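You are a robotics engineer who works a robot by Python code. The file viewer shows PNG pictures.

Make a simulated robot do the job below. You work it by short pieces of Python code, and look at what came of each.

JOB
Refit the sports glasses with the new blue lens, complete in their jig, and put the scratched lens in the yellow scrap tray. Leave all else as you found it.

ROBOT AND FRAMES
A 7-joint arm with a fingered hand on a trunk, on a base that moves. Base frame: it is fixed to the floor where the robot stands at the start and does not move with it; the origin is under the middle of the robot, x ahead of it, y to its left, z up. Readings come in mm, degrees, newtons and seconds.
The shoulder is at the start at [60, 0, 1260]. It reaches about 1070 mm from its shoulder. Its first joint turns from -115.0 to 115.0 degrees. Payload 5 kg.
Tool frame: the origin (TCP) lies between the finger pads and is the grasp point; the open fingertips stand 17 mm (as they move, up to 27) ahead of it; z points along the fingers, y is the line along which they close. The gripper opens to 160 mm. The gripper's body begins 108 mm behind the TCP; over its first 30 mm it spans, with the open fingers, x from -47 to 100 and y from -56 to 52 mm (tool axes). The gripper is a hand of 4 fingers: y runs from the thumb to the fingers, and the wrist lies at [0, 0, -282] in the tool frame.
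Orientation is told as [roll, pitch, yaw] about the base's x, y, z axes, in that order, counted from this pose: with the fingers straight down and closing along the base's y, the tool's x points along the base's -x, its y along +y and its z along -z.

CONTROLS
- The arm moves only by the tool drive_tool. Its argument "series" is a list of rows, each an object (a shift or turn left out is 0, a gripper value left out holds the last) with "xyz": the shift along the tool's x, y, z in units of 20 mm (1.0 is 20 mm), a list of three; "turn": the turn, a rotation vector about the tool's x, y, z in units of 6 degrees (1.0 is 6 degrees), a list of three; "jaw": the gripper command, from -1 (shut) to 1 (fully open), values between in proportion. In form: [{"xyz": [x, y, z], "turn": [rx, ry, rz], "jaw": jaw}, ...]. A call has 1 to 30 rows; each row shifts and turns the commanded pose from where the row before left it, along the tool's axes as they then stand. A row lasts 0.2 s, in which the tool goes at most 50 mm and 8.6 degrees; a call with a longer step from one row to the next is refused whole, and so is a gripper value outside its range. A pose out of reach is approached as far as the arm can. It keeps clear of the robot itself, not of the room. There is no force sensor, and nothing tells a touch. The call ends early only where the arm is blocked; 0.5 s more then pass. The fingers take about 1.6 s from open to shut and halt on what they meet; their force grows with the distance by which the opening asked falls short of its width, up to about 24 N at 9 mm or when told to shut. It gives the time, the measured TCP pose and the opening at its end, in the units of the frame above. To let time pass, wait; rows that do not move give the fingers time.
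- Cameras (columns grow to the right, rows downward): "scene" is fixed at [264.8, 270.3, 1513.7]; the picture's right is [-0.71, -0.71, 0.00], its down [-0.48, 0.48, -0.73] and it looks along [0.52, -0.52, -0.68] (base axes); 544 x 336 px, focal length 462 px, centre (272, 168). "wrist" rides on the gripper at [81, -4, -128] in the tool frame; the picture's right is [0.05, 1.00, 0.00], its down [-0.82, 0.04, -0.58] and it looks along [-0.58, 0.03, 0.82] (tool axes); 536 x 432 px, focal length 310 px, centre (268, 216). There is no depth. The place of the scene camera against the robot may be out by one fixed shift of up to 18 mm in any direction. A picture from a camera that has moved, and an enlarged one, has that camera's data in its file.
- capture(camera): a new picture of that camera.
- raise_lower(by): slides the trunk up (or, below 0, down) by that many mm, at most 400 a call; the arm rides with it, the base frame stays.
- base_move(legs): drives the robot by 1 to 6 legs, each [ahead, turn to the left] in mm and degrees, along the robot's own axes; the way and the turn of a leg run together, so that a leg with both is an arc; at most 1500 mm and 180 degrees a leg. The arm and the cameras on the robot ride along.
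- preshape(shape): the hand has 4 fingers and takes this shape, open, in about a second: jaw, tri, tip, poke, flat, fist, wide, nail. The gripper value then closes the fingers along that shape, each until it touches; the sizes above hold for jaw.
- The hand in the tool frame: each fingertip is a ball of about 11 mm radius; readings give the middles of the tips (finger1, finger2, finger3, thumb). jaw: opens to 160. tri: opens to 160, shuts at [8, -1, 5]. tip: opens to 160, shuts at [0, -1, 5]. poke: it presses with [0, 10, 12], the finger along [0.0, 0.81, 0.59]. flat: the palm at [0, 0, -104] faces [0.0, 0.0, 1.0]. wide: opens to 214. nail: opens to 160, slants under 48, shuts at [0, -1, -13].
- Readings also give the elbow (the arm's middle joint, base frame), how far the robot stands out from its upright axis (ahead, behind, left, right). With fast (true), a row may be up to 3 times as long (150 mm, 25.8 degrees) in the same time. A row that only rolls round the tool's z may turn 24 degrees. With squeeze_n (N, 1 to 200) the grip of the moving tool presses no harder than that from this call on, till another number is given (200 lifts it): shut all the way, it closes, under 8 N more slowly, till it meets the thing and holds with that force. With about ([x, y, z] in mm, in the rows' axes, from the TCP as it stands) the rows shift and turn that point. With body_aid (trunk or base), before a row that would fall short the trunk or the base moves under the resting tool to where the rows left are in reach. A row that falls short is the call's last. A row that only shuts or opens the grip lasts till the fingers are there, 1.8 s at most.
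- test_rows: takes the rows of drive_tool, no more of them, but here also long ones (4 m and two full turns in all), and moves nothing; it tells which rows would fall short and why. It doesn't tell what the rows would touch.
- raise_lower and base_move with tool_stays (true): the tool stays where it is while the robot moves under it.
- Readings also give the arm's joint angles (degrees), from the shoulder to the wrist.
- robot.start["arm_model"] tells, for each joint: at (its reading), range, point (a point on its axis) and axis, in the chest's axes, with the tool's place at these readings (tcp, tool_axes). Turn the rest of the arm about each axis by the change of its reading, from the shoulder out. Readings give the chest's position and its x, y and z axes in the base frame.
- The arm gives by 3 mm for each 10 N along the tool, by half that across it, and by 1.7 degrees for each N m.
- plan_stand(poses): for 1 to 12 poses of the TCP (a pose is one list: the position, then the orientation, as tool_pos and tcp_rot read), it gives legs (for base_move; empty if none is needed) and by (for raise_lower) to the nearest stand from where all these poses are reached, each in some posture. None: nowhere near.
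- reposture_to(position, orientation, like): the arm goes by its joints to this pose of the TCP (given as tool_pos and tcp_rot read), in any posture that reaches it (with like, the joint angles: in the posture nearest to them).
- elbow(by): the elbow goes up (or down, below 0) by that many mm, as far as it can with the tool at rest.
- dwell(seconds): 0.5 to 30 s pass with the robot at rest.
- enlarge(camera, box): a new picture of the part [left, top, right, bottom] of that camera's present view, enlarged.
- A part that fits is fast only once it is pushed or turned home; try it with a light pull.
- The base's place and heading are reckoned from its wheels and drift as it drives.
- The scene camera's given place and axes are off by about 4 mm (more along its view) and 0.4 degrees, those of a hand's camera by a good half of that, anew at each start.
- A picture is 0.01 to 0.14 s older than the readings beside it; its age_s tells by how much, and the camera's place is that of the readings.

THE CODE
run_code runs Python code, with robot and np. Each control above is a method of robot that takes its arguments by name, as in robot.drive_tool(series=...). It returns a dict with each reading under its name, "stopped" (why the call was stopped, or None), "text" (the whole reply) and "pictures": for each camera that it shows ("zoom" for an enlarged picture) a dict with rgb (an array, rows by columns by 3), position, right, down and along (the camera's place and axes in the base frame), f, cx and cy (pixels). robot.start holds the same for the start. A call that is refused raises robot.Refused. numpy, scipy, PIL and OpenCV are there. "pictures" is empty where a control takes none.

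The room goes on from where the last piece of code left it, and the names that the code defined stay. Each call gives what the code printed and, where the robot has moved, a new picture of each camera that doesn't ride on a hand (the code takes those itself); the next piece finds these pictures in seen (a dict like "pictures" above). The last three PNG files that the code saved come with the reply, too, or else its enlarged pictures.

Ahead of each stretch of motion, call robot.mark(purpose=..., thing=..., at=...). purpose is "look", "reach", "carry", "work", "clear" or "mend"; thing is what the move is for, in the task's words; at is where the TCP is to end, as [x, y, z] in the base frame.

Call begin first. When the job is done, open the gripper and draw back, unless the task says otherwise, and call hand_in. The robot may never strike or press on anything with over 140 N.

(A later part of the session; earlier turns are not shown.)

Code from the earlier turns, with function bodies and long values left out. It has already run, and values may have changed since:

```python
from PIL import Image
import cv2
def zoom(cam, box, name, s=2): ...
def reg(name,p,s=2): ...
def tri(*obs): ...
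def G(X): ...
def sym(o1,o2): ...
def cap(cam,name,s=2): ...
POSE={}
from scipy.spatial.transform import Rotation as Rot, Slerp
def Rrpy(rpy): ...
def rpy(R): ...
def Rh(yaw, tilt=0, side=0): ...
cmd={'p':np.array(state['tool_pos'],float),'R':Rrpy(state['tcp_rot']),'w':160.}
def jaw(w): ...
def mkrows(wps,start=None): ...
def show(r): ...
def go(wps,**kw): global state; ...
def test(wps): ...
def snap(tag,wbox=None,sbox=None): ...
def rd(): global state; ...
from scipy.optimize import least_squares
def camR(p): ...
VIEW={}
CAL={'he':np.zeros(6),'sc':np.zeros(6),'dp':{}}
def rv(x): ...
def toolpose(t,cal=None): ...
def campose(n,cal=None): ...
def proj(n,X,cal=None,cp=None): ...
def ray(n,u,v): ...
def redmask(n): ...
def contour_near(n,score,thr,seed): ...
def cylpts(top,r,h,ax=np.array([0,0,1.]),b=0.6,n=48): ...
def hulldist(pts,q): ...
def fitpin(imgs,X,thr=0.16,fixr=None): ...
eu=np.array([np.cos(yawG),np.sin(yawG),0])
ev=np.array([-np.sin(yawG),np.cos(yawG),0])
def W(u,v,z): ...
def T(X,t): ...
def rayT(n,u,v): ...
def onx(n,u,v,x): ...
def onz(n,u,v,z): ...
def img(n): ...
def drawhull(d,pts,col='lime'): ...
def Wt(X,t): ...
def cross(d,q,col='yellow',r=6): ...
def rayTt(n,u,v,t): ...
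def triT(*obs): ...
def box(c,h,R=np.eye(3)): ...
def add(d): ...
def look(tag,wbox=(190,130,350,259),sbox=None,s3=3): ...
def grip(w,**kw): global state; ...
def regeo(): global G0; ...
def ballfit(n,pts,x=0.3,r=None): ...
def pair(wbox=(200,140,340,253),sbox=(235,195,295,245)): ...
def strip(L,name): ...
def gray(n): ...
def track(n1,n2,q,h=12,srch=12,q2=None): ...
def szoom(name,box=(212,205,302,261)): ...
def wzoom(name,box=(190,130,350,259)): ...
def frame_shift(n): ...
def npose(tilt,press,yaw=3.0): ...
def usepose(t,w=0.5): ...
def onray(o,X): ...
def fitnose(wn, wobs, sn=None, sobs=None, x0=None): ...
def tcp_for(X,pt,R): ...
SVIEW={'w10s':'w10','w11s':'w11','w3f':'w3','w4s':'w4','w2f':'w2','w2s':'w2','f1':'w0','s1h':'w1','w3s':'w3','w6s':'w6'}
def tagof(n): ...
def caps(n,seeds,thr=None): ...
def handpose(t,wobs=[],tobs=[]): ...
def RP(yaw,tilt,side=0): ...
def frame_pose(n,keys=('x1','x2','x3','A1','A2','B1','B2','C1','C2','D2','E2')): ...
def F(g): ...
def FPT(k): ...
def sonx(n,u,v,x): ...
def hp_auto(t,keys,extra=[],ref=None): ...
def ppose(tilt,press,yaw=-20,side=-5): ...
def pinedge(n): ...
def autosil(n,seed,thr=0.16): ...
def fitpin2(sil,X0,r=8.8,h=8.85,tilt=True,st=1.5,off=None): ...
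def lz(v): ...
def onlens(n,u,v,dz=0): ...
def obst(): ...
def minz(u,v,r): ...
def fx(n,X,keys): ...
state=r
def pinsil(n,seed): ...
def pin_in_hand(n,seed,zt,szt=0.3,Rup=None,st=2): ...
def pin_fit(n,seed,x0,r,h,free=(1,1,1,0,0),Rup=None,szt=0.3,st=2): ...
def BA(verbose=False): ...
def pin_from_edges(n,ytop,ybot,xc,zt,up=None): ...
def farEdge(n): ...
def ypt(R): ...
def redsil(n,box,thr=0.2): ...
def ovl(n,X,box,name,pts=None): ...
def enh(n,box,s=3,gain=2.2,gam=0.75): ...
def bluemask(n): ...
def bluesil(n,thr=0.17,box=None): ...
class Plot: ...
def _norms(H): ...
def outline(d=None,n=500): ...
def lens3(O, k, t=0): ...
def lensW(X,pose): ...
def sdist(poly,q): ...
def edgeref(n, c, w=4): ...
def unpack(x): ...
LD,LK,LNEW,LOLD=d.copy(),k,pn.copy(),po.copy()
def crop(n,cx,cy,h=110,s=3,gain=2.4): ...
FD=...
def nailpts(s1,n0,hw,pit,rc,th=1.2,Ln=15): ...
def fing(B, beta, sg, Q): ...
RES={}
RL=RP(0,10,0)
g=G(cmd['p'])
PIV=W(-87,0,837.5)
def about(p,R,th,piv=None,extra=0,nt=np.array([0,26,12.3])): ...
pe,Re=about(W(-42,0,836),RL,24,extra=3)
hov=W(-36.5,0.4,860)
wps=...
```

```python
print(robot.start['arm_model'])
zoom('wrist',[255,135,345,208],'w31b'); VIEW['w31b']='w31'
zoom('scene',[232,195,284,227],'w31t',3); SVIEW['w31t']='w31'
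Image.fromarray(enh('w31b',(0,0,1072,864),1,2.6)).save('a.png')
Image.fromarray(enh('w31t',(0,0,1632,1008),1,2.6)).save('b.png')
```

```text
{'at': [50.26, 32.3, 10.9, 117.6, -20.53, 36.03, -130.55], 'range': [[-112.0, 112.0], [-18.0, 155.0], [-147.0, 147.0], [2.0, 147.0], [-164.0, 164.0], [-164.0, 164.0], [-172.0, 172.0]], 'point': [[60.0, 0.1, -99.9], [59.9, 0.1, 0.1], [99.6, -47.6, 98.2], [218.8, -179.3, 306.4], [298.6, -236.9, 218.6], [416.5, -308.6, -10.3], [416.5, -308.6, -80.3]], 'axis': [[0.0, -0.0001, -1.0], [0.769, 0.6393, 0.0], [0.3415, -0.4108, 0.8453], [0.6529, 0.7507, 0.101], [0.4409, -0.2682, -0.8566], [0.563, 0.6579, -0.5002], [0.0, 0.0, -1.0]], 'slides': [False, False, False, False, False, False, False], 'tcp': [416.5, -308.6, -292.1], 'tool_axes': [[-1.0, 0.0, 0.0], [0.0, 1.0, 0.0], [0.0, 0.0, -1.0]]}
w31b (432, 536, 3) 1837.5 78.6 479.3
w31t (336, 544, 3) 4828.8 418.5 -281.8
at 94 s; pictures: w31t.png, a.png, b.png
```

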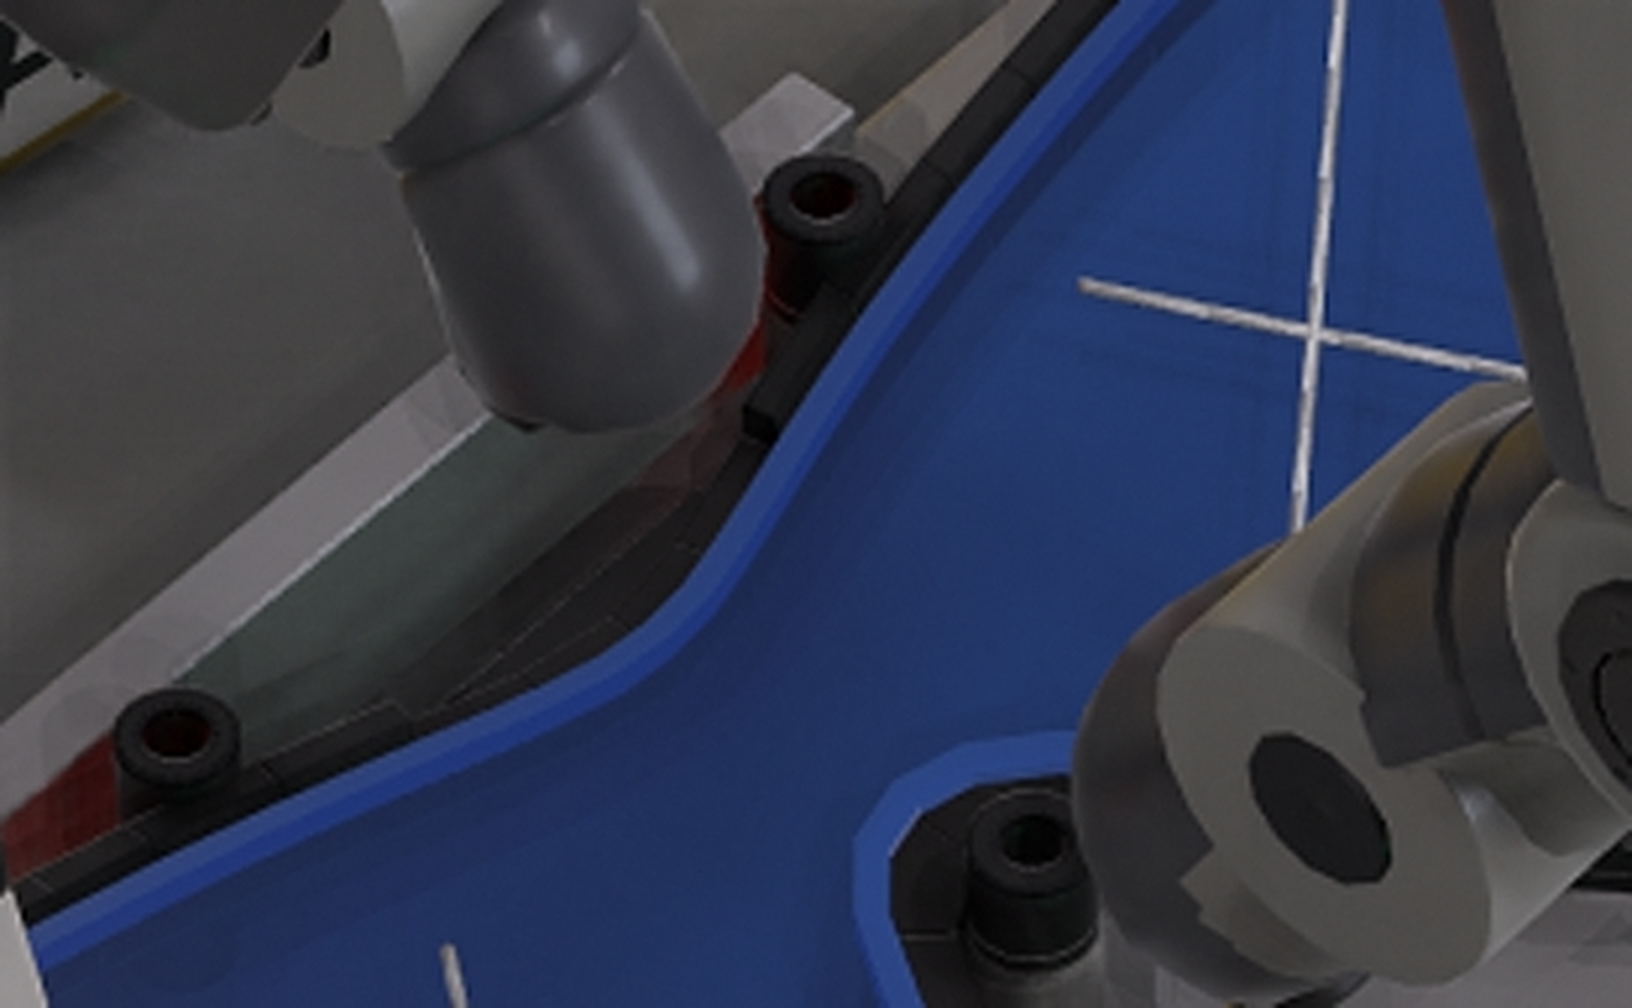

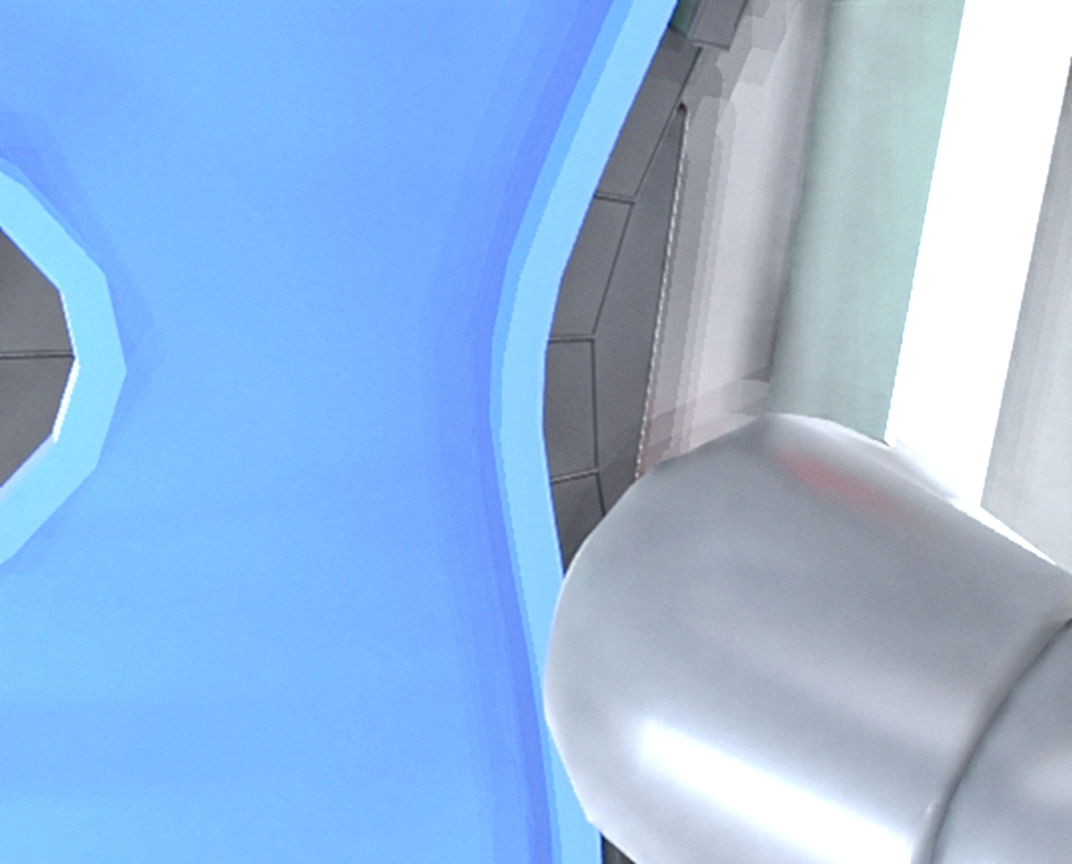

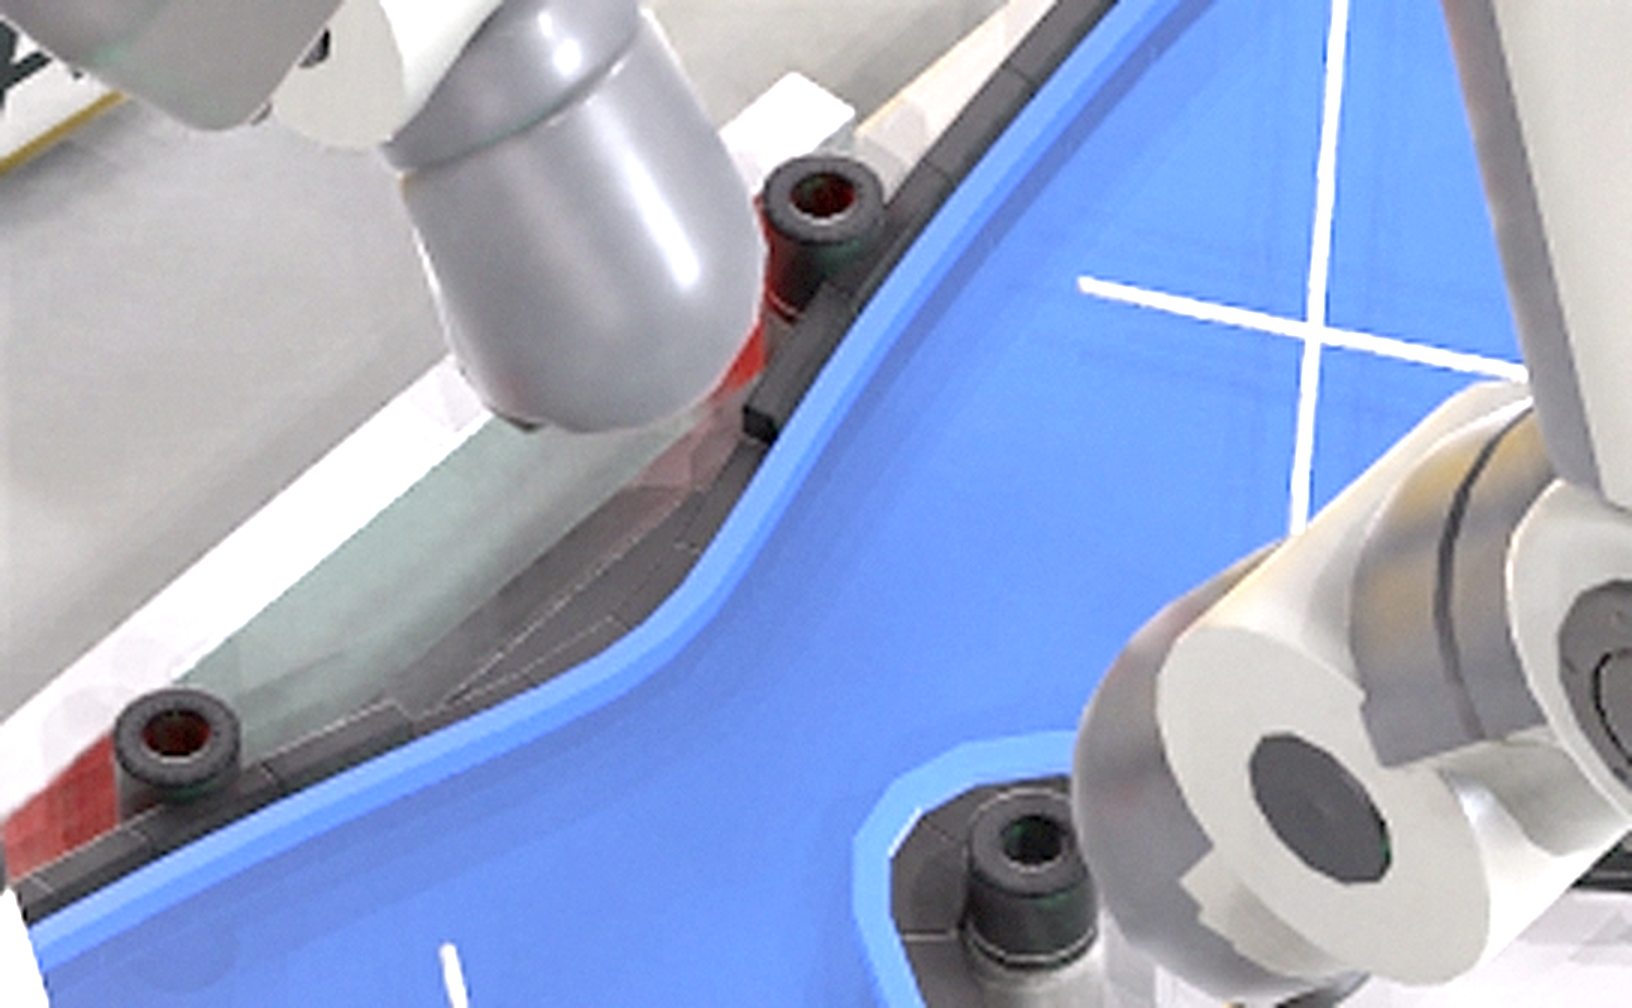

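```python
def localBA(tag,WP,TP,prior=(.7,.7,.7,.15,.15,.15),known=[]):
    usepose(tag); wk=list(WP); tk=list(TP)
    CAL['dp'].setdefault(tag,np.zeros(6))
    X0=[tri(*WP[k])[0] for k in wk]+[T(tri(*TP[k])[0],tag) for k in tk]
    def f(x):
        cal={'he':CAL['he'],'sc':CAL['sc'],'dp':dict(CAL['dp'],**{tag:x[:6]})}; X=x[6:].reshape(-1,3); p,R=toolpose(tag,cal); r=[]
        for i,k in enumerate(wk):
            for n,u,v in WP[k]: r.append((proj(n,X[i],cal)-(u,v))/1.5)
        for i,k in enumerate(tk):
            for n,u,v in TP[k]: r.append((proj(n,p+R@X[len(wk)+i],cal)-(u,v))/1.5)
        for k,ax,val,sd in known:
            r.append([((G(X[wk.index(k)]) if k in wk else X[len(wk)+tk.index(k)])[ax]-val)/sd])
        r.append(x[:6]/np.array(prior)); return np.concatenate(r)
    s=least_squares(f,np.r_[np.zeros(6),np.ravel(X0)],loss='soft_l1',f_scale=2); CAL['dp'][tag]=s.x[:6]; X=s.x[6:].reshape(-1,3)
    print(tag,'hand',G(toolpose(tag)[0]),'cmd',G(POSE[tag]['c0']),'ypt',ypt(toolpose(tag)[1]),'d',s.x[:6])
    out={}
    for i,k in enumerate(wk): out[k]=G(X[i]); print(' ',k,out[k],[round(float(np.linalg.norm(proj(n,X[i])-(u,v))),1) for n,u,v in WP[k]])
    for i,k in enumerate(tk): out[k]=X[len(wk)+i]; print(' ',k,out[k],[round(float(np.linalg.norm(proj(n,Wt(out[k],tag))-(u,v))),1) for n,u,v in TP[k]])
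    return out
WP={'seam0':[('w31b',593,337),('w31t',608,619)],'seamR':[('w31b',598,470),('w31t',676,542)],'rimL':[('w31b',728,47),('w31t',393,700)],
    'apexIn':[('w31b',124,368),('w31t',888,785)],'inL':[('w31b',104,272),('w31t',855,840)],'inR':[('w31b',96,468),('w31t',958,743)],
    'apexOut':[('w31b',76,357),('w31t',920,810)],'outL':[('w31b',60,290),('w31t',891,857)],
    'nboss':[('w31a',352,452),('w31t',1032,840)],'bossL':[('w31a',1014,53),('w31t',178,734)],
    'D2':[('w31a',677,41),('w31s',444,813)],'E2':[('w31a',283,70),('w31s',637,930)],'C2':[('w31a',678,850),('w31s',806,433)],
    'x3':[('w31',521,181),('w31s',470,935)]}
TP={'thcap':[('w31',)+caps('w31',[(346,374,14)])[0],('w31s',)+caps('w31s',[(942,732,35)])[0]],'big':[('w31',140,473),('w31s',1152,678)]}
o31=localBA('w31',WP,TP,known=[('thcap',0,13.3,0.3),('thcap',2,-22.3,0.4),('x3',2,837.6,0.3)])
```

```text
w31 hand [-36.51   0.45 858.62] cmd [-36.5   0.4 860. ] ypt [ 0.   9.8 -0.1] d [ 0.1   0.19 -0.63  0.02  0.05  0.  ]
  seam0 [ -9.36   0.3  829.69] [1.1, 1.5]
  seamR [ -8.2   -7.18 829.65] [0.6, 0.7]
  rimL [ -6.01  16.56 833.5 ] [0.5, 0.7]
  apexIn [-33.13   0.67 831.96] [1.8, 2.5]
  inL [-34.25   5.32 831.54] [0.8, 1.1]
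  inR [-34.33  -4.47 832.29] [1.2, 1.6]
  apexOut [-35.32   0.62 830.94] [2.2, 2.9]
  outL [-36.04   3.86 830.11] [0.7, 0.9]
  nboss [-44.37   0.35 834.7 ] [2.1, 1.6]
  bossL [ -0.67  29.98 837.97] [0.1, 0.1]
  D2 [-22.94  29.79 834.51] [0.4, 0.6]
  E2 [-48.95  27.93 833.92] [0.8, 1.4]
  C2 [-17.43 -35.79 836.49] [0.4, 0.6]
  x3 [-38.2   42.24 837.66] [1.1, 0.6]
  thcap [ 13.27 -38.53 -22.55] [1.0, 0.5]
  big [ 15.72 -60.81 -58.23] [0.2, 0.1]
at 94 s; pictures: none, as the robot has not moved
```

```python
def ball2(tag,obs,r0):
    p,R=toolpose(tag); rs=[ray(n,*q) for n,L in obs.items() for q in L]
    def f(x): c=p+R@x[:3]; return [np.linalg.norm(np.cross(c-o,d))-x[3] for o,d in rs]+[(x[3]-r0)*0.7,x[0]*0.3]
    o,d=rs[0]; s=least_squares(f,np.r_[0,T(o+d*150,tag)[1],0,r0]); print('ball',s.x,'res',np.round(s.fun,1)); return s.x
bf=ball2('w31',{'w31b':[(546,680),(553,620),(565,575),(600,518),(660,463),(560,770),(588,820)],'w31t':[(765,270),(755,325),(715,385),(660,422),(590,433),(535,425)]},10.7)
bt=ball2('w31',{'w31a':[(268,610),(262,545),(230,490),(180,445),(130,415),(250,690),(212,750)],'w31t':[(1073,770),(1082,840),(1110,905),(1160,960),(1090,700)]},13.1)
print('back edge',[np.round(G(onz('w31b',*q,831.9)),2) for q in ((545,380),(543,430),(552,310),(564,270),(563,570))])
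print('bar',[np.round(G(onz('w31b',*q,829.7)),2) for q in ((684,108),(660,300),(638,470))],[np.round(G(onz('w31t',*q,829.7)),2) for q in ((440,707),(560,605),(690,500))])
print('bar at 829',[np.round(G(onz('w31b',*q,829)),2) for q in ((684,108),(660,300),(638,470))],[np.round(G(onz('w31t',*q,829)),2) for q in ((440,707),(560,605),(690,500))])
print('front wall',[np.round(G(onz('w31',*q,836.3)),1) for q in ((243,113),(270,112),(292,360),(305,345))],[np.round(G(onz('w31s',*q,836.3)),1) for q in ((1478,686),(1447,660))])
print('apex',G(onz('w31b',76,357,831.9)), 'lobe front',onlens('w31',301,155,1),'rim front',onlens('w31',286,165,1.5))
for nm,B,be,sg,k_ in (('f2',bf,43,1,'f2'),('th',bt,64.5,-1,'th')):
    x=RES[k_]; Q=fing(B[1:3],np.radians(be),sg,nailpts(x[-6],x[-5],x[-4],x[-3],x[-2],Ln=x[-1])); g=np.array([G(Wt(q,'w31')) for q in Q])
    print(nm,'centre',G(Wt(B[:3],'w31')),'nail lowest',g[np.argmin(g[:,2])],'nail lead',g[np.argmin(g[:,0]*sg)],'tool',Q[np.argmin(g[:,0]*sg)])
```

```text
ball [ 19.95   8.24 -29.22   6.29] res [-2.  -2.5 -2.1 -0.4  2.1  0.3  2.1  0.9 -0.7 -2.  -1.2  0.7  2.7 -3.1  6. ]
ball [  0.1  -28.6   -1.33  12.81] res [-0.1  0.3  0.1 -0.1  0.1 -0.2 -0.   0.  -0.1 -0.1 -0.1  0.1 -0.2  0. ]
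back edge [array([-12.27,  -0.87, 831.9 ]), array([-12.06,  -3.59, 831.9 ]), array([-12.35,   2.86, 831.9 ]), array([-11.99,   4.93, 831.9 ]), array([-10.12, -11.55, 831.9 ])]
bar [array([ -6.35,  12.06, 829.7 ]), array([ -6.2 ,   2.13, 829.7 ]), array([ -6.11,  -7.22, 829.7 ])] [array([ -6.28,  12.66, 829.7 ]), array([ -6.25,   1.49, 829.7 ]), array([ -6.53, -10.44, 829.7 ])]
bar at 829 [array([ -6.1 ,  11.76, 829.  ]), array([ -5.95,   1.79, 829.  ]), array([ -5.86,  -7.6 , 829.  ])] [array([ -5.84,  12.22, 829.  ]), array([ -5.81,   1.04, 829.  ]), array([ -6.1, -10.9, 829. ])]
front wall [array([-96.8,  55.2, 836.3]), array([-91.4,  55.5, 836.3]), array([-97. ,  -2.9, 836.3]), array([-93. ,   1.3, 836.3])] [array([-96.7, -54.6, 836.3]), array([-91.9, -55.4, 836.3])]
apex [-35.47   1.21 831.9 ] lobe front [-85.86  48.15 840.8 ] rim front [-89.27  46.07 840.54]
f2 centre [-33.38  20.43 888.79] nail lowest [-32.99   2.98 876.  ] nail lead [-33.73   2.98 876.94] tool [  2.5    5.87 -17.58]
th centre [-64.92   0.54 855.04] nail lowest [-65.02   4.12 839.25] nail lead [-64.26  -3.28 840.2 ] tool [ -3.7  -30.5   13.41]
at 94 s; pictures: none, as the robot has not moved
```

```python
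def ball2(tag,obs,r0,y0):
    p,R=toolpose(tag); rs=[ray(n,*q) for n,L in obs.items() for q in L]
    def f(x): c=p+R@x[:3]; return [np.linalg.norm(np.cross(c-o,d))-x[3] for o,d in rs]+[(x[3]-r0)*0.7,x[0]*0.3]
    s=least_squares(f,np.r_[0,y0,0,r0]); print('ball',s.x,'res',np.round(s.fun,1)); return s.x
bf=ball2('w31',{'w31b':[(546,680),(553,620),(565,575),(600,518),(660,463),(560,770),(588,820)],'w31t':[(765,270),(755,325),(715,385),(660,422),(590,433),(535,425)]},10.7,27)
x=RES['f2']; Q=fing(bf[1:3],np.radians(43),1,nailpts(x[-6],x[-5],x[-4],x[-3],x[-2],Ln=x[-1])); g=np.array([G(Wt(q,'w31')) for q in Q])
print('centre',G(Wt(bf[:3],'w31')),'nail lowest',g[np.argmin(g[:,2])],'nail lead',g[np.argmin(g[:,0])],'tool',Q[np.argmin(g[:,0])],Q[np.argmin(g[:,2])])
im=enh('w31t',(350,150,850,500),2,2.2); cv2.polylines(im,[cv2.convexHull(((proj('w31t',Wt(Q,'w31'))-(350,150))*2).astype(np.int32))],True,(0,255,0),1); Image.fromarray(im).save('a.png')
# arm model: how the joints run during the tipping
AM=robot.start['arm_model']
def fk(q):
    R=np.eye(3); t=np.zeros(3)
    for i in range(7):
        Q=Rot.from_rotvec(np.radians(q[i]-AM['at'][i])*np.array(AM['axis'][i])).as_matrix(); c=np.array(AM['point'][i])
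        t=t+R@(c-Q@c); R=R@Q
    return R@np.array(AM['tcp'])+t+np.array(state['chest position']), R@np.array(AM['tool_axes']).T
def ik(q0,p,R,w=np.ones(7)):
    def f(q):
        a,B=fk(q); return np.r_[(a-p)*5,np.degrees(Rot.from_matrix(B@R.T).as_rotvec())*20,(q-q0)*w*0.02]
    return least_squares(f,q0).x
q=np.array(state['joint angles'],float); print(fk(q)[0],state['tool_pos'])
for th in range(0,33,4):
    p_,R_=about(W(-40,0,837.6),RL,th,extra=th/6); q=ik(q,p_,R_); print(th,np.round(q,1))
```

```text
ball [ 0.51 27.19  0.15 10.63] res [-0.1 -0.1  0.1  0.1  0.   0.1  0.  -0.1  0.   0.   0.  -0.1 -0.  -0.   0.2]
centre [ -9.69   0.96 863.12] nail lowest [ -9.3    2.94 850.3 ] nail lead [-10.05   2.94 851.24] tool [ 2.5  24.81 11.79] [ 2.5  25.39 12.84]
[ 696.26 -146.44  858.02] [697.1, -146.0, 858.5]
0 [ 24.   48.1   4.3 119.4  17.8   4.3 -46.1]
4 [ 31.7  48.1  11.1 122.8  17.1  -3.8 -45.5]
8 [ 39.2  49.1  17.2 125.8  14.9 -11.5 -43.9]
12 [ 46.   50.7  22.1 128.5  11.9 -18.8 -41.8]
16 [ 52.   52.9  25.8 130.9   8.3 -25.8 -39.8]
20 [ 57.2  55.6  28.5 132.9   4.5 -32.3 -38.1]
24 [ 61.9  58.6  30.1 134.5   0.5 -38.3 -36.7]
28 [ 66.2  62.   31.1 135.6  -3.9 -43.8 -35.6]
32 [ 70.1  65.5  31.4 136.3  -8.7 -48.7 -34.7]
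at 94 s; pictures: a.png
```

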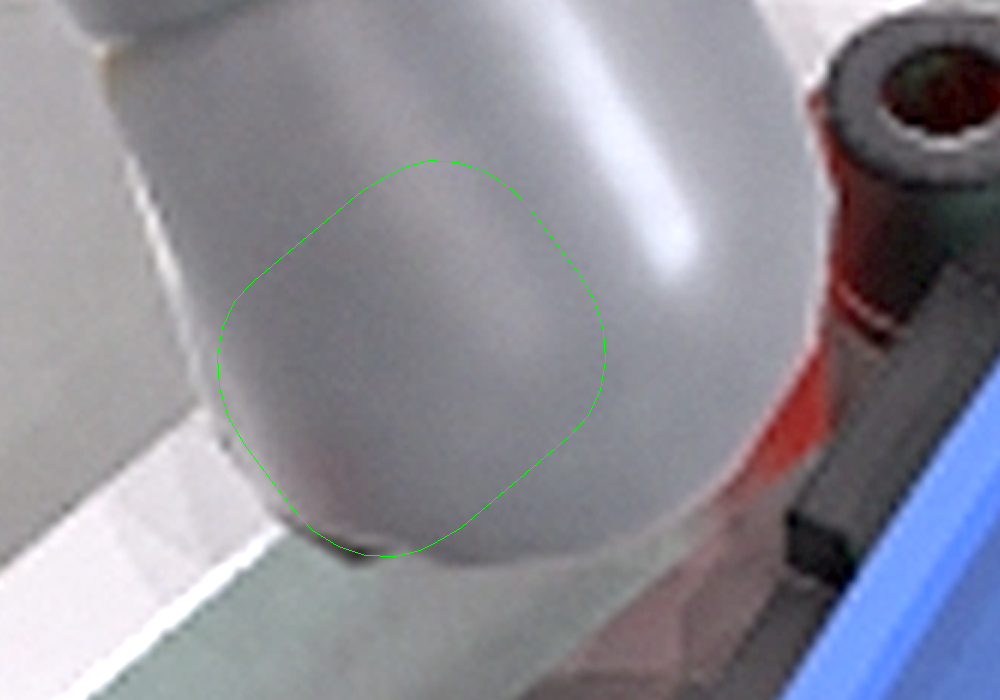

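```python
g=G(cmd['p']); zl=g[2]-20.6-0.4
go([(W(g[0],0.1,zl+4),None,None,9),(W(g[0],0.1,zl),None,None,2),(W(g[0]-4.8,0.1,zl),None,None,1.7)])
look('w32',wbox=(215,135,335,232),sbox=(222,190,312,246)); SVIEW['w32s']='w32'; usepose('w32')
```

```text
t 95.4 stopped None pos [ 692.3 -146.9  838.8] rot [9.9, -0.2, -85.1] w 34.8 | err [-0.28, -0.48, -0.2] [-0.21, 0.08, -0.1]
  tips [[29.7, 118.8, -10.1], [0.2, 28.0, 5.1], [-30.3, 124.6, -14.9], [-0.1, -29.3, 4.0]] 
  q [23.9, 48.0, 4.1, 119.7, 17.6, 4.2, -45.9] chest [173.8, -0.8, 1260.7]
w32a (432, 536, 3) 1382.8 236.8 360.7
w32s (336, 544, 3) 2769.5 302.0 -132.0
at 95 s; pictures: scene, w32.png, w32a.png, w32s.png
```

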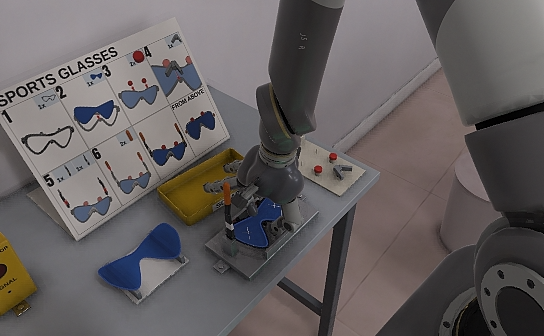

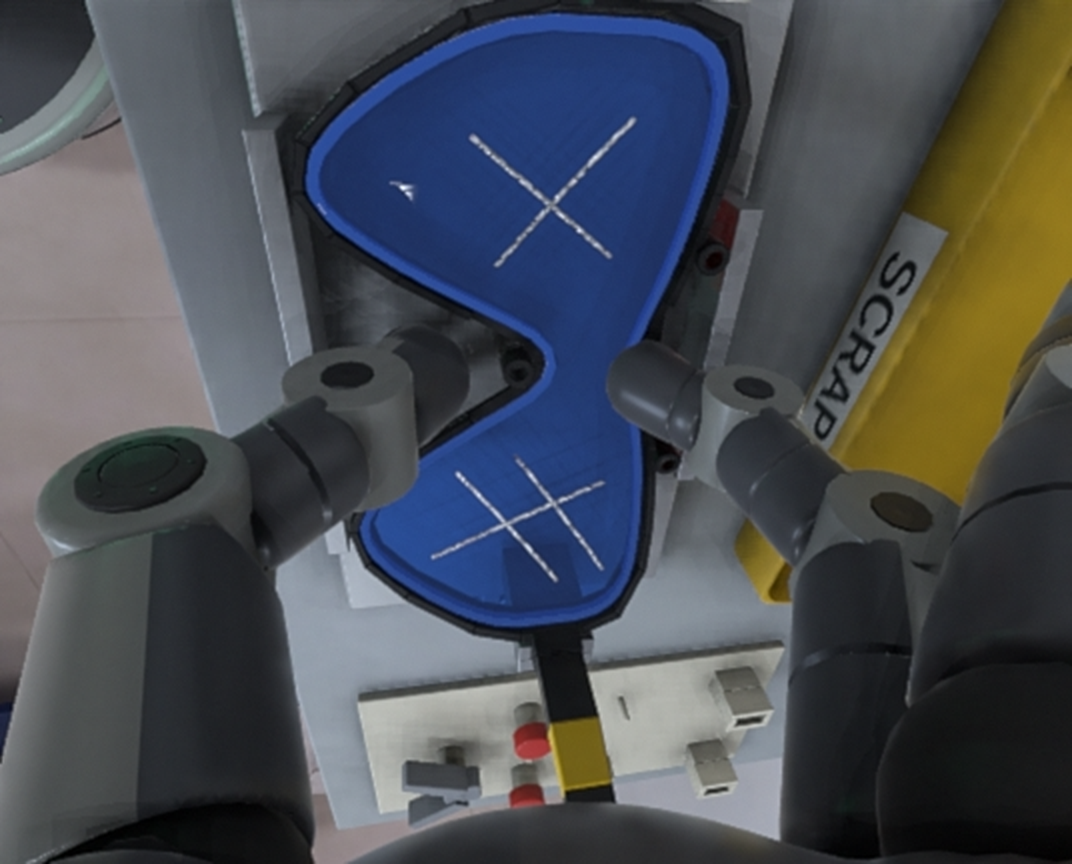

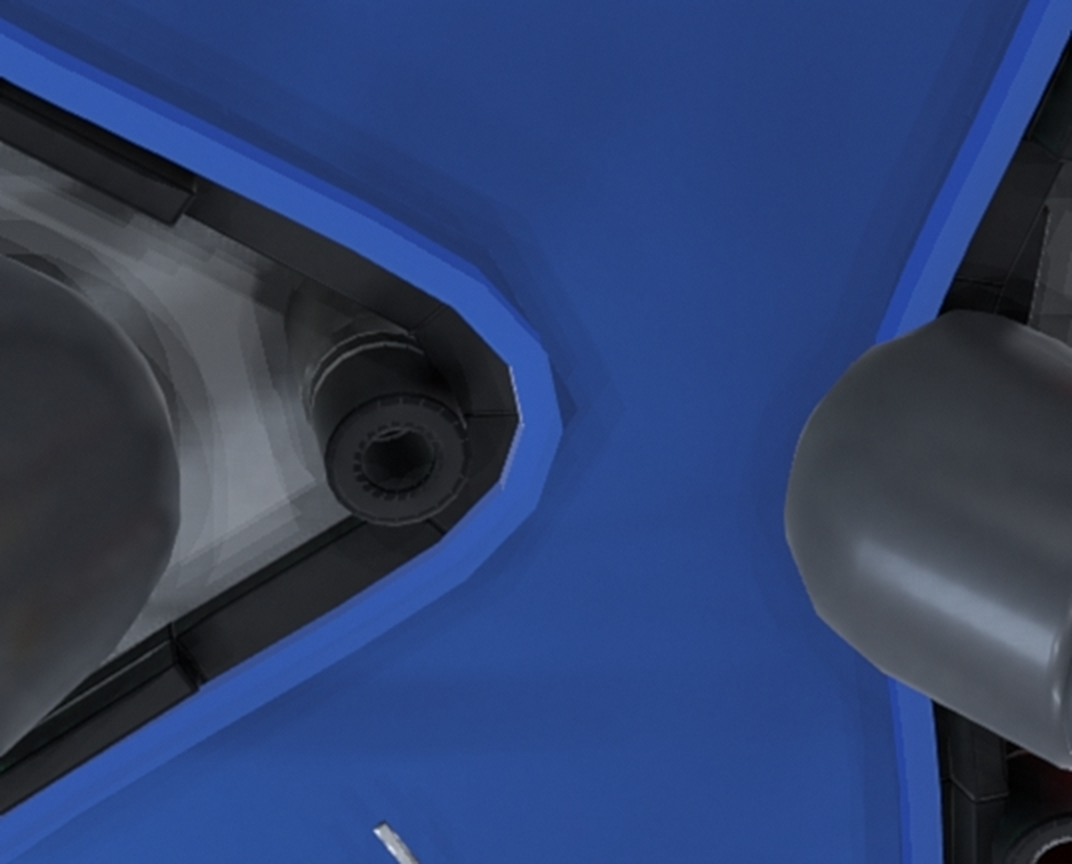

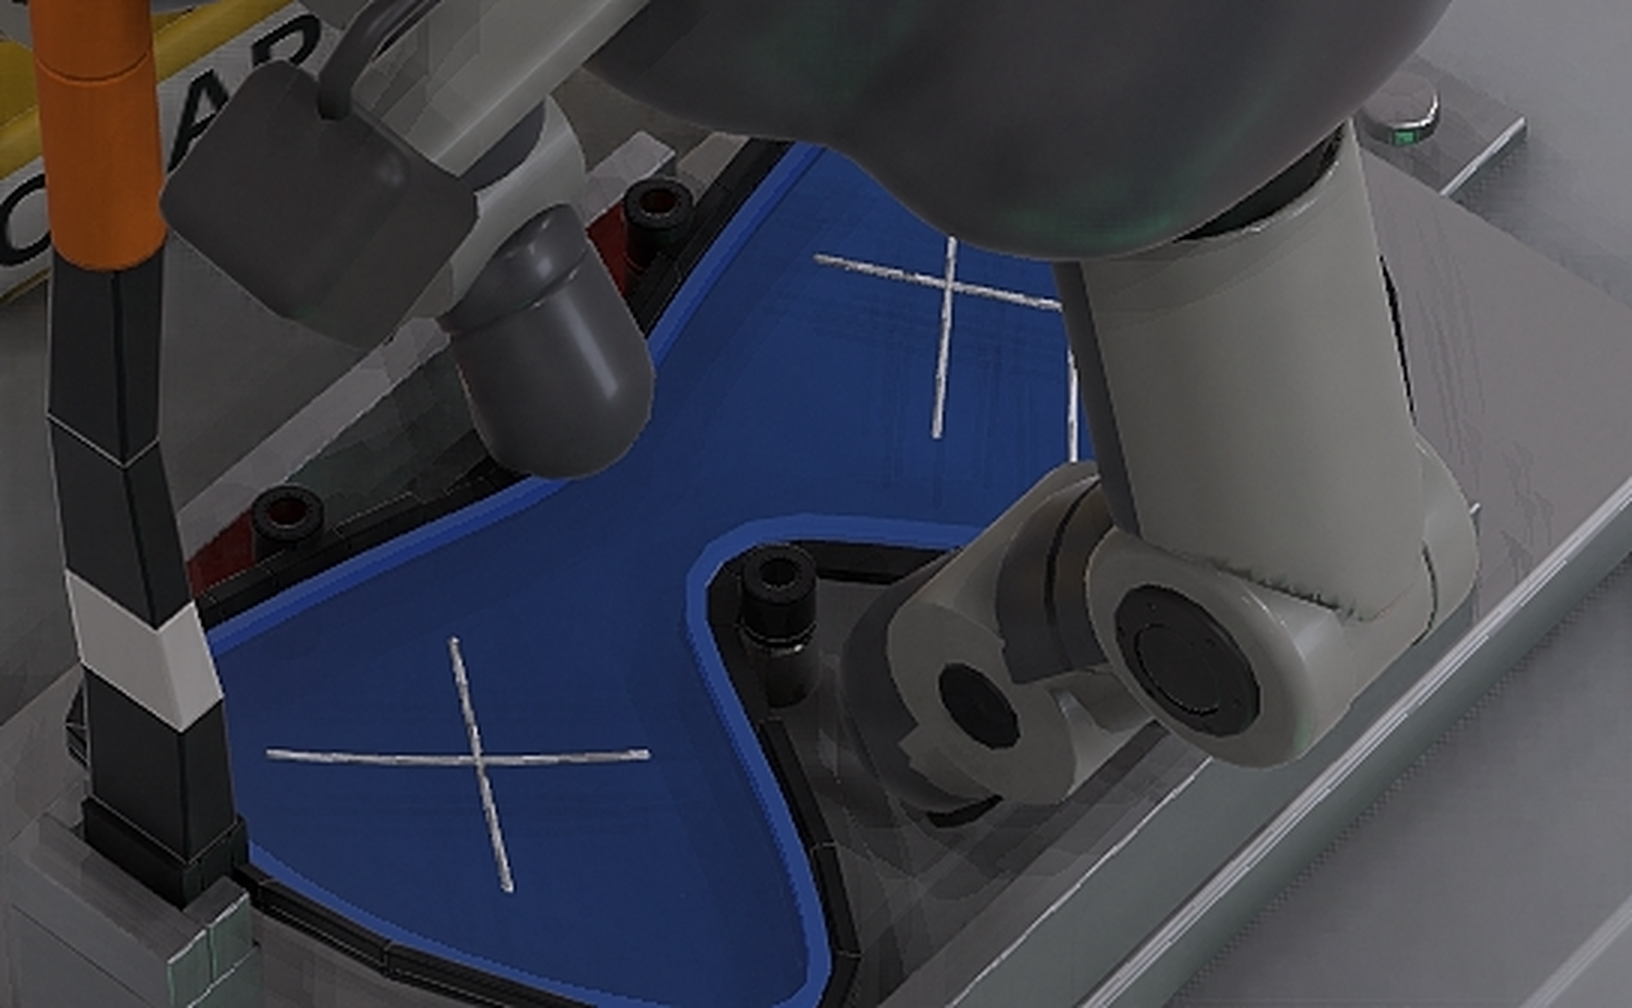

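```python
WP={'nboss':[('w32a',398,459),('w32s',775,573)],'bossL':[('w32',713,258),('w32s',288,511)],
    'D2':[('w32',611,258),('w32s',453,639)],'E2':[('w32',496,267),('w32s',649,754)],'C2':[('w32',604,483),('w32s',815,259)],'B1':[('w32a',379,824),('w32s',937,437)],
    'x3':[('w32',551,206),('w32s',479,760)]}
TP={'thcap':[('w32',)+caps('w32',[(346,374,14)])[0],('w32s',)+caps('w32s',[(979,706,35)])[0]],'big':[('w32',140,473),('w32s',1188,660)]}
o32=localBA('w32',WP,TP,known=[('thcap',0,13.3,0.2),('thcap',1,-38.53,0.2),('thcap',2,-22.55,0.2),('x3',2,837.6,0.3)])
bf2=ball2('w32',{'w32a':[(785,500),(793,455),(820,402),(875,348),(795,560),(818,612)],'w32s':[(654,385),(648,420),(625,455),(590,476),(550,477),(520,470)]},10.63,27)
print('f2 centre',G(Wt(bf2[:3],'w32')))
print('back edge',[np.round(G(onz('w32a',*q,z)),2) for q,z in (((941,312),832.1),((1000,180),832.5),((934,705),832.4))],[np.round(G(onz('w31b',*q,z)),2) for q,z in (((583,225),832.1),((640,85),832.5),((563,570),832.4))])
```

```text
w32 hand [-41.17   0.15 838.55] cmd [-41.3   0.1 839. ] ypt [-0.1 10.  -0.1] d [ 0.26  0.3  -0.35 -0.03 -0.02 -0.03]
  nboss [-44.57   0.84 835.07] [0.4, 0.7]
  bossL [ -1.93  31.2  839.77] [0.2, 0.1]
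  D2 [-24.05  29.51 834.14] [0.0, 0.0]
  E2 [-50.54  28.03 834.52] [0.1, 0.0]
  C2 [-19.32 -35.09 837.39] [1.3, 0.5]
  B1 [-44.73 -25.79 834.04] [0.6, 1.2]
  x3 [-39.41  42.09 837.66] [0.7, 0.4]
  thcap [ 13.28 -38.61 -22.56] [0.7, 0.3]
  big [ 15.48 -61.04 -57.93] [0.3, 0.2]
ball [-0.09 28.25  1.59 10.34] res [ 0.1  0.  -0.1  0.  -0.1  0.  -0.2 -0.   0.1  0.2 -0.2 -0.1 -0.2 -0. ]
f2 centre [-13.07   0.03 841.88]
back edge [array([-12.79,   7.1 , 832.1 ]), array([-10.74,  15.39, 832.5 ]), array([ -9.12, -20.59, 832.4 ])] [array([-11.4 ,   7.32, 832.1 ]), array([ -9.63,  14.42, 832.5 ]), array([-10.28, -11.25, 832.4 ])]
at 95 s; pictures: none, as the robot has not moved
```

```python
P0L,R0L=cmd['p'].copy(),cmd['R'].copy(); offL=toolpose('w32')[0]-P0L
PIV=W(-87.2,0,839.8); NT=np.array([0,25.7,11.8])
def tip_pose(th,extra,dw,over):
    # dw: how far each finger has closed; over: added push
    p,R=about(P0L+over*(-eu),R0L,th,extra=extra,nt=NT)
    return p+dw*R[:,1],R
def clear(th,extra,dw,over=0.5,thumb_only=0):
    p,R=tip_pose(th,extra,dw,over); p=p+offL; d=dw+thumb_only
    B=np.array([-28.6+d,-1.33-0.08*d]); be=np.radians(64.5-0.5*d)
    C=G(p+R@np.r_[0,B]); D=G(p+R@np.array([0,-38.5+0.82*d,-22.5])); x=RES['th']
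    Q=np.array([G(p+R@q) for q in fing(B,be,-1,nailpts(x[-6],x[-5],x[-4],x[-3],x[-2],Ln=x[-1]))])
    def dbox(c,u0,u1,z1): return np.hypot(max(u0-c[0],0,c[0]-u1),max(c[2]-z1,0))
    O=outline(LD); Lp=lens3(O,0.00385)+[-24-1.3,0,831.9]; Lw=np.array([G(PIV+rv(-th*ev)@(W(*q)-PIV)) for q in Lp[::2]])
    i=np.argmin(np.linalg.norm(Lw-C,axis=1)); dv=C-Lw[i]; nrm=np.array([-np.sin(np.radians(th)),0,np.cos(np.radians(th))])
    return dict(C=np.round(C[[0,2]],1),wall=round(dbox(D,-97,-91.7,836.3)-13,1),boss=round(dbox(C,-49,-40.3,835)-13,1),nail=round(min(dbox(q,-49,-40.3,835) for q in Q),1),nailz=round(Q[:,2].min(),1),lens=round(np.linalg.norm(dv)-13,1),elev=round(np.degrees(np.arcsin(dv@nrm/np.linalg.norm(dv)))))
for a in [(0,0,0),(6,0,0),(12,0,0),(18,0,0),(24,0,0),(12,1,2.5),(18,2,2.5),(18,2,5),(24,3,5),(28,4,5),(28,4,7.5),(24,3,7.5),(24,3,9),(28,4,9),(26,5,9)]: print(a,clear(*a))
```

```text
(0, 0, 0) {'C': array([-70.1, 834.9]), 'wall': np.float64(6.5), 'boss': np.float64(8.1), 'nail': np.float64(20.4), 'nailz': np.float64(819.1), 'lens': np.float64(8.8), 'elev': 4}
(6, 0, 0) {'C': array([-69.7, 836.7]), 'wall': np.float64(6.2), 'boss': np.float64(7.8), 'nail': np.float64(18.5), 'nailz': np.float64(821.0), 'lens': np.float64(8.8), 'elev': 4}
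(12, 0, 0) {'C': array([-69.5, 838.5]), 'wall': np.float64(5.8), 'boss': np.float64(7.8), 'nail': np.float64(16.7), 'nailz': np.float64(823.1), 'lens': np.float64(8.8), 'elev': 4}
(18, 0, 0) {'C': array([-69.5, 840.4]), 'wall': np.float64(5.4), 'boss': np.float64(8.2), 'nail': np.float64(15.3), 'nailz': np.float64(825.3), 'lens': np.float64(8.9), 'elev': 4}
(24, 0, 0) {'C': array([-69.7, 842.2]), 'wall': np.float64(5.0), 'boss': np.float64(8.9), 'nail': np.float64(14.1), 'nailz': np.float64(827.8), 'lens': np.float64(8.9), 'elev': 4}
(12, 1, 2.5) {'C': array([-64.8, 839.7]), 'wall': np.float64(7.8), 'boss': np.float64(3.5), 'nail': np.float64(11.5), 'nailz': np.float64(824.4), 'lens': np.float64(6.4), 'elev': 6}
(18, 2, 2.5) {'C': array([-64.8, 841.2]), 'wall': np.float64(6.4), 'boss': np.float64(3.9), 'nail': np.float64(9.7), 'nailz': np.float64(826.4), 'lens': np.float64(6.4), 'elev': 3}
(18, 2, 5) {'C': array([-60.5, 843.8]), 'wall': np.float64(10.1), 'boss': np.float64(1.5), 'nail': np.float64(5.2), 'nailz': np.float64(829.2), 'lens': np.float64(4.2), 'elev': 9}
(24, 3, 5) {'C': array([-60.9, 845.8]), 'wall': np.float64(8.9), 'boss': np.float64(3.1), 'nail': np.float64(4.0), 'nailz': np.float64(832.1), 'lens': np.float64(4.1), 'elev': 6}
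(28, 4, 5) {'C': array([-61.1, 846.9]), 'wall': np.float64(7.7), 'boss': np.float64(3.9), 'nail': np.float64(3.1), 'nailz': np.float64(833.9), 'lens': np.float64(4.1), 'elev': 3}
(28, 4, 7.5) {'C': array([-57.5, 850.4]), 'wall': np.float64(12.0), 'boss': np.float64(4.6), 'nail': np.float64(2.5), 'nailz': np.float64(837.5), 'lens': np.float64(1.9), 'elev': 11}
(24, 3, 7.5) {'C': array([-57., 849.]), 'wall': np.float64(13.0), 'boss': np.float64(3.1), 'nail': np.float64(0.4), 'nailz': np.float64(835.4), 'lens': np.float64(2.0), 'elev': 13}
(24, 3, 9) {'C': array([-54.7, 850.9]), 'wall': np.float64(15.6), 'boss': np.float64(3.9), 'nail': np.float64(2.4), 'nailz': np.float64(837.4), 'lens': np.float64(0.7), 'elev': 18}
(28, 4, 9) {'C': array([-55.3, 852.5]), 'wall': np.float64(14.6), 'boss': np.float64(5.6), 'nail': np.float64(4.8), 'nailz': np.float64(839.8), 'lens': np.float64(0.6), 'elev': 16}
(26, 5, 9) {'C': array([-54.7, 850.7]), 'wall': np.float64(13.8), 'boss': np.float64(3.7), 'nail': np.float64(2.9), 'nailz': np.float64(837.9), 'lens': np.float64(0.5), 'elev': 13}
at 95 s; pictures: none, as the robot has not moved
```

```python
robot.mark(purpose='work',thing='scratched lens',at=[float(x) for x in tip_pose(28,5,5,0.6)[0]])
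wps=[tip_pose(th,0,0,ov)+(None,10) for th,ov in ((0.3,0.6),(1.5,0.6),(3,0.6),(5,0.6),(7,0.6))]
go(wps)
look('w33',wbox=(215,135,335,232),sbox=(222,190,312,246)); SVIEW['w33s']='w33'; usepose('w33')
```

```text
t 96.8 stopped None pos [ 690.  -147.2  844. ] rot [16.5, -0.2, -84.9] w 32.4 | err [-1.74, -0.7, -0.53] [-0.24, 0.48, 0.1]
  tips [[29.7, 118.8, -10.1], [0.0, 25.7, 6.4], [-30.3, 124.6, -14.9], [-0.1, -29.3, 4.0]] 
  q [35.4, 48.0, 13.9, 124.6, 17.1, -7.3, -45.8] chest [173.8, -0.7, 1260.7]
w33a (432, 536, 3) 1382.8 236.8 360.7
w33s (336, 544, 3) 2769.5 302.0 -132.0
at 97 s; pictures: scene, w33.png, w33a.png, w33s.png
```

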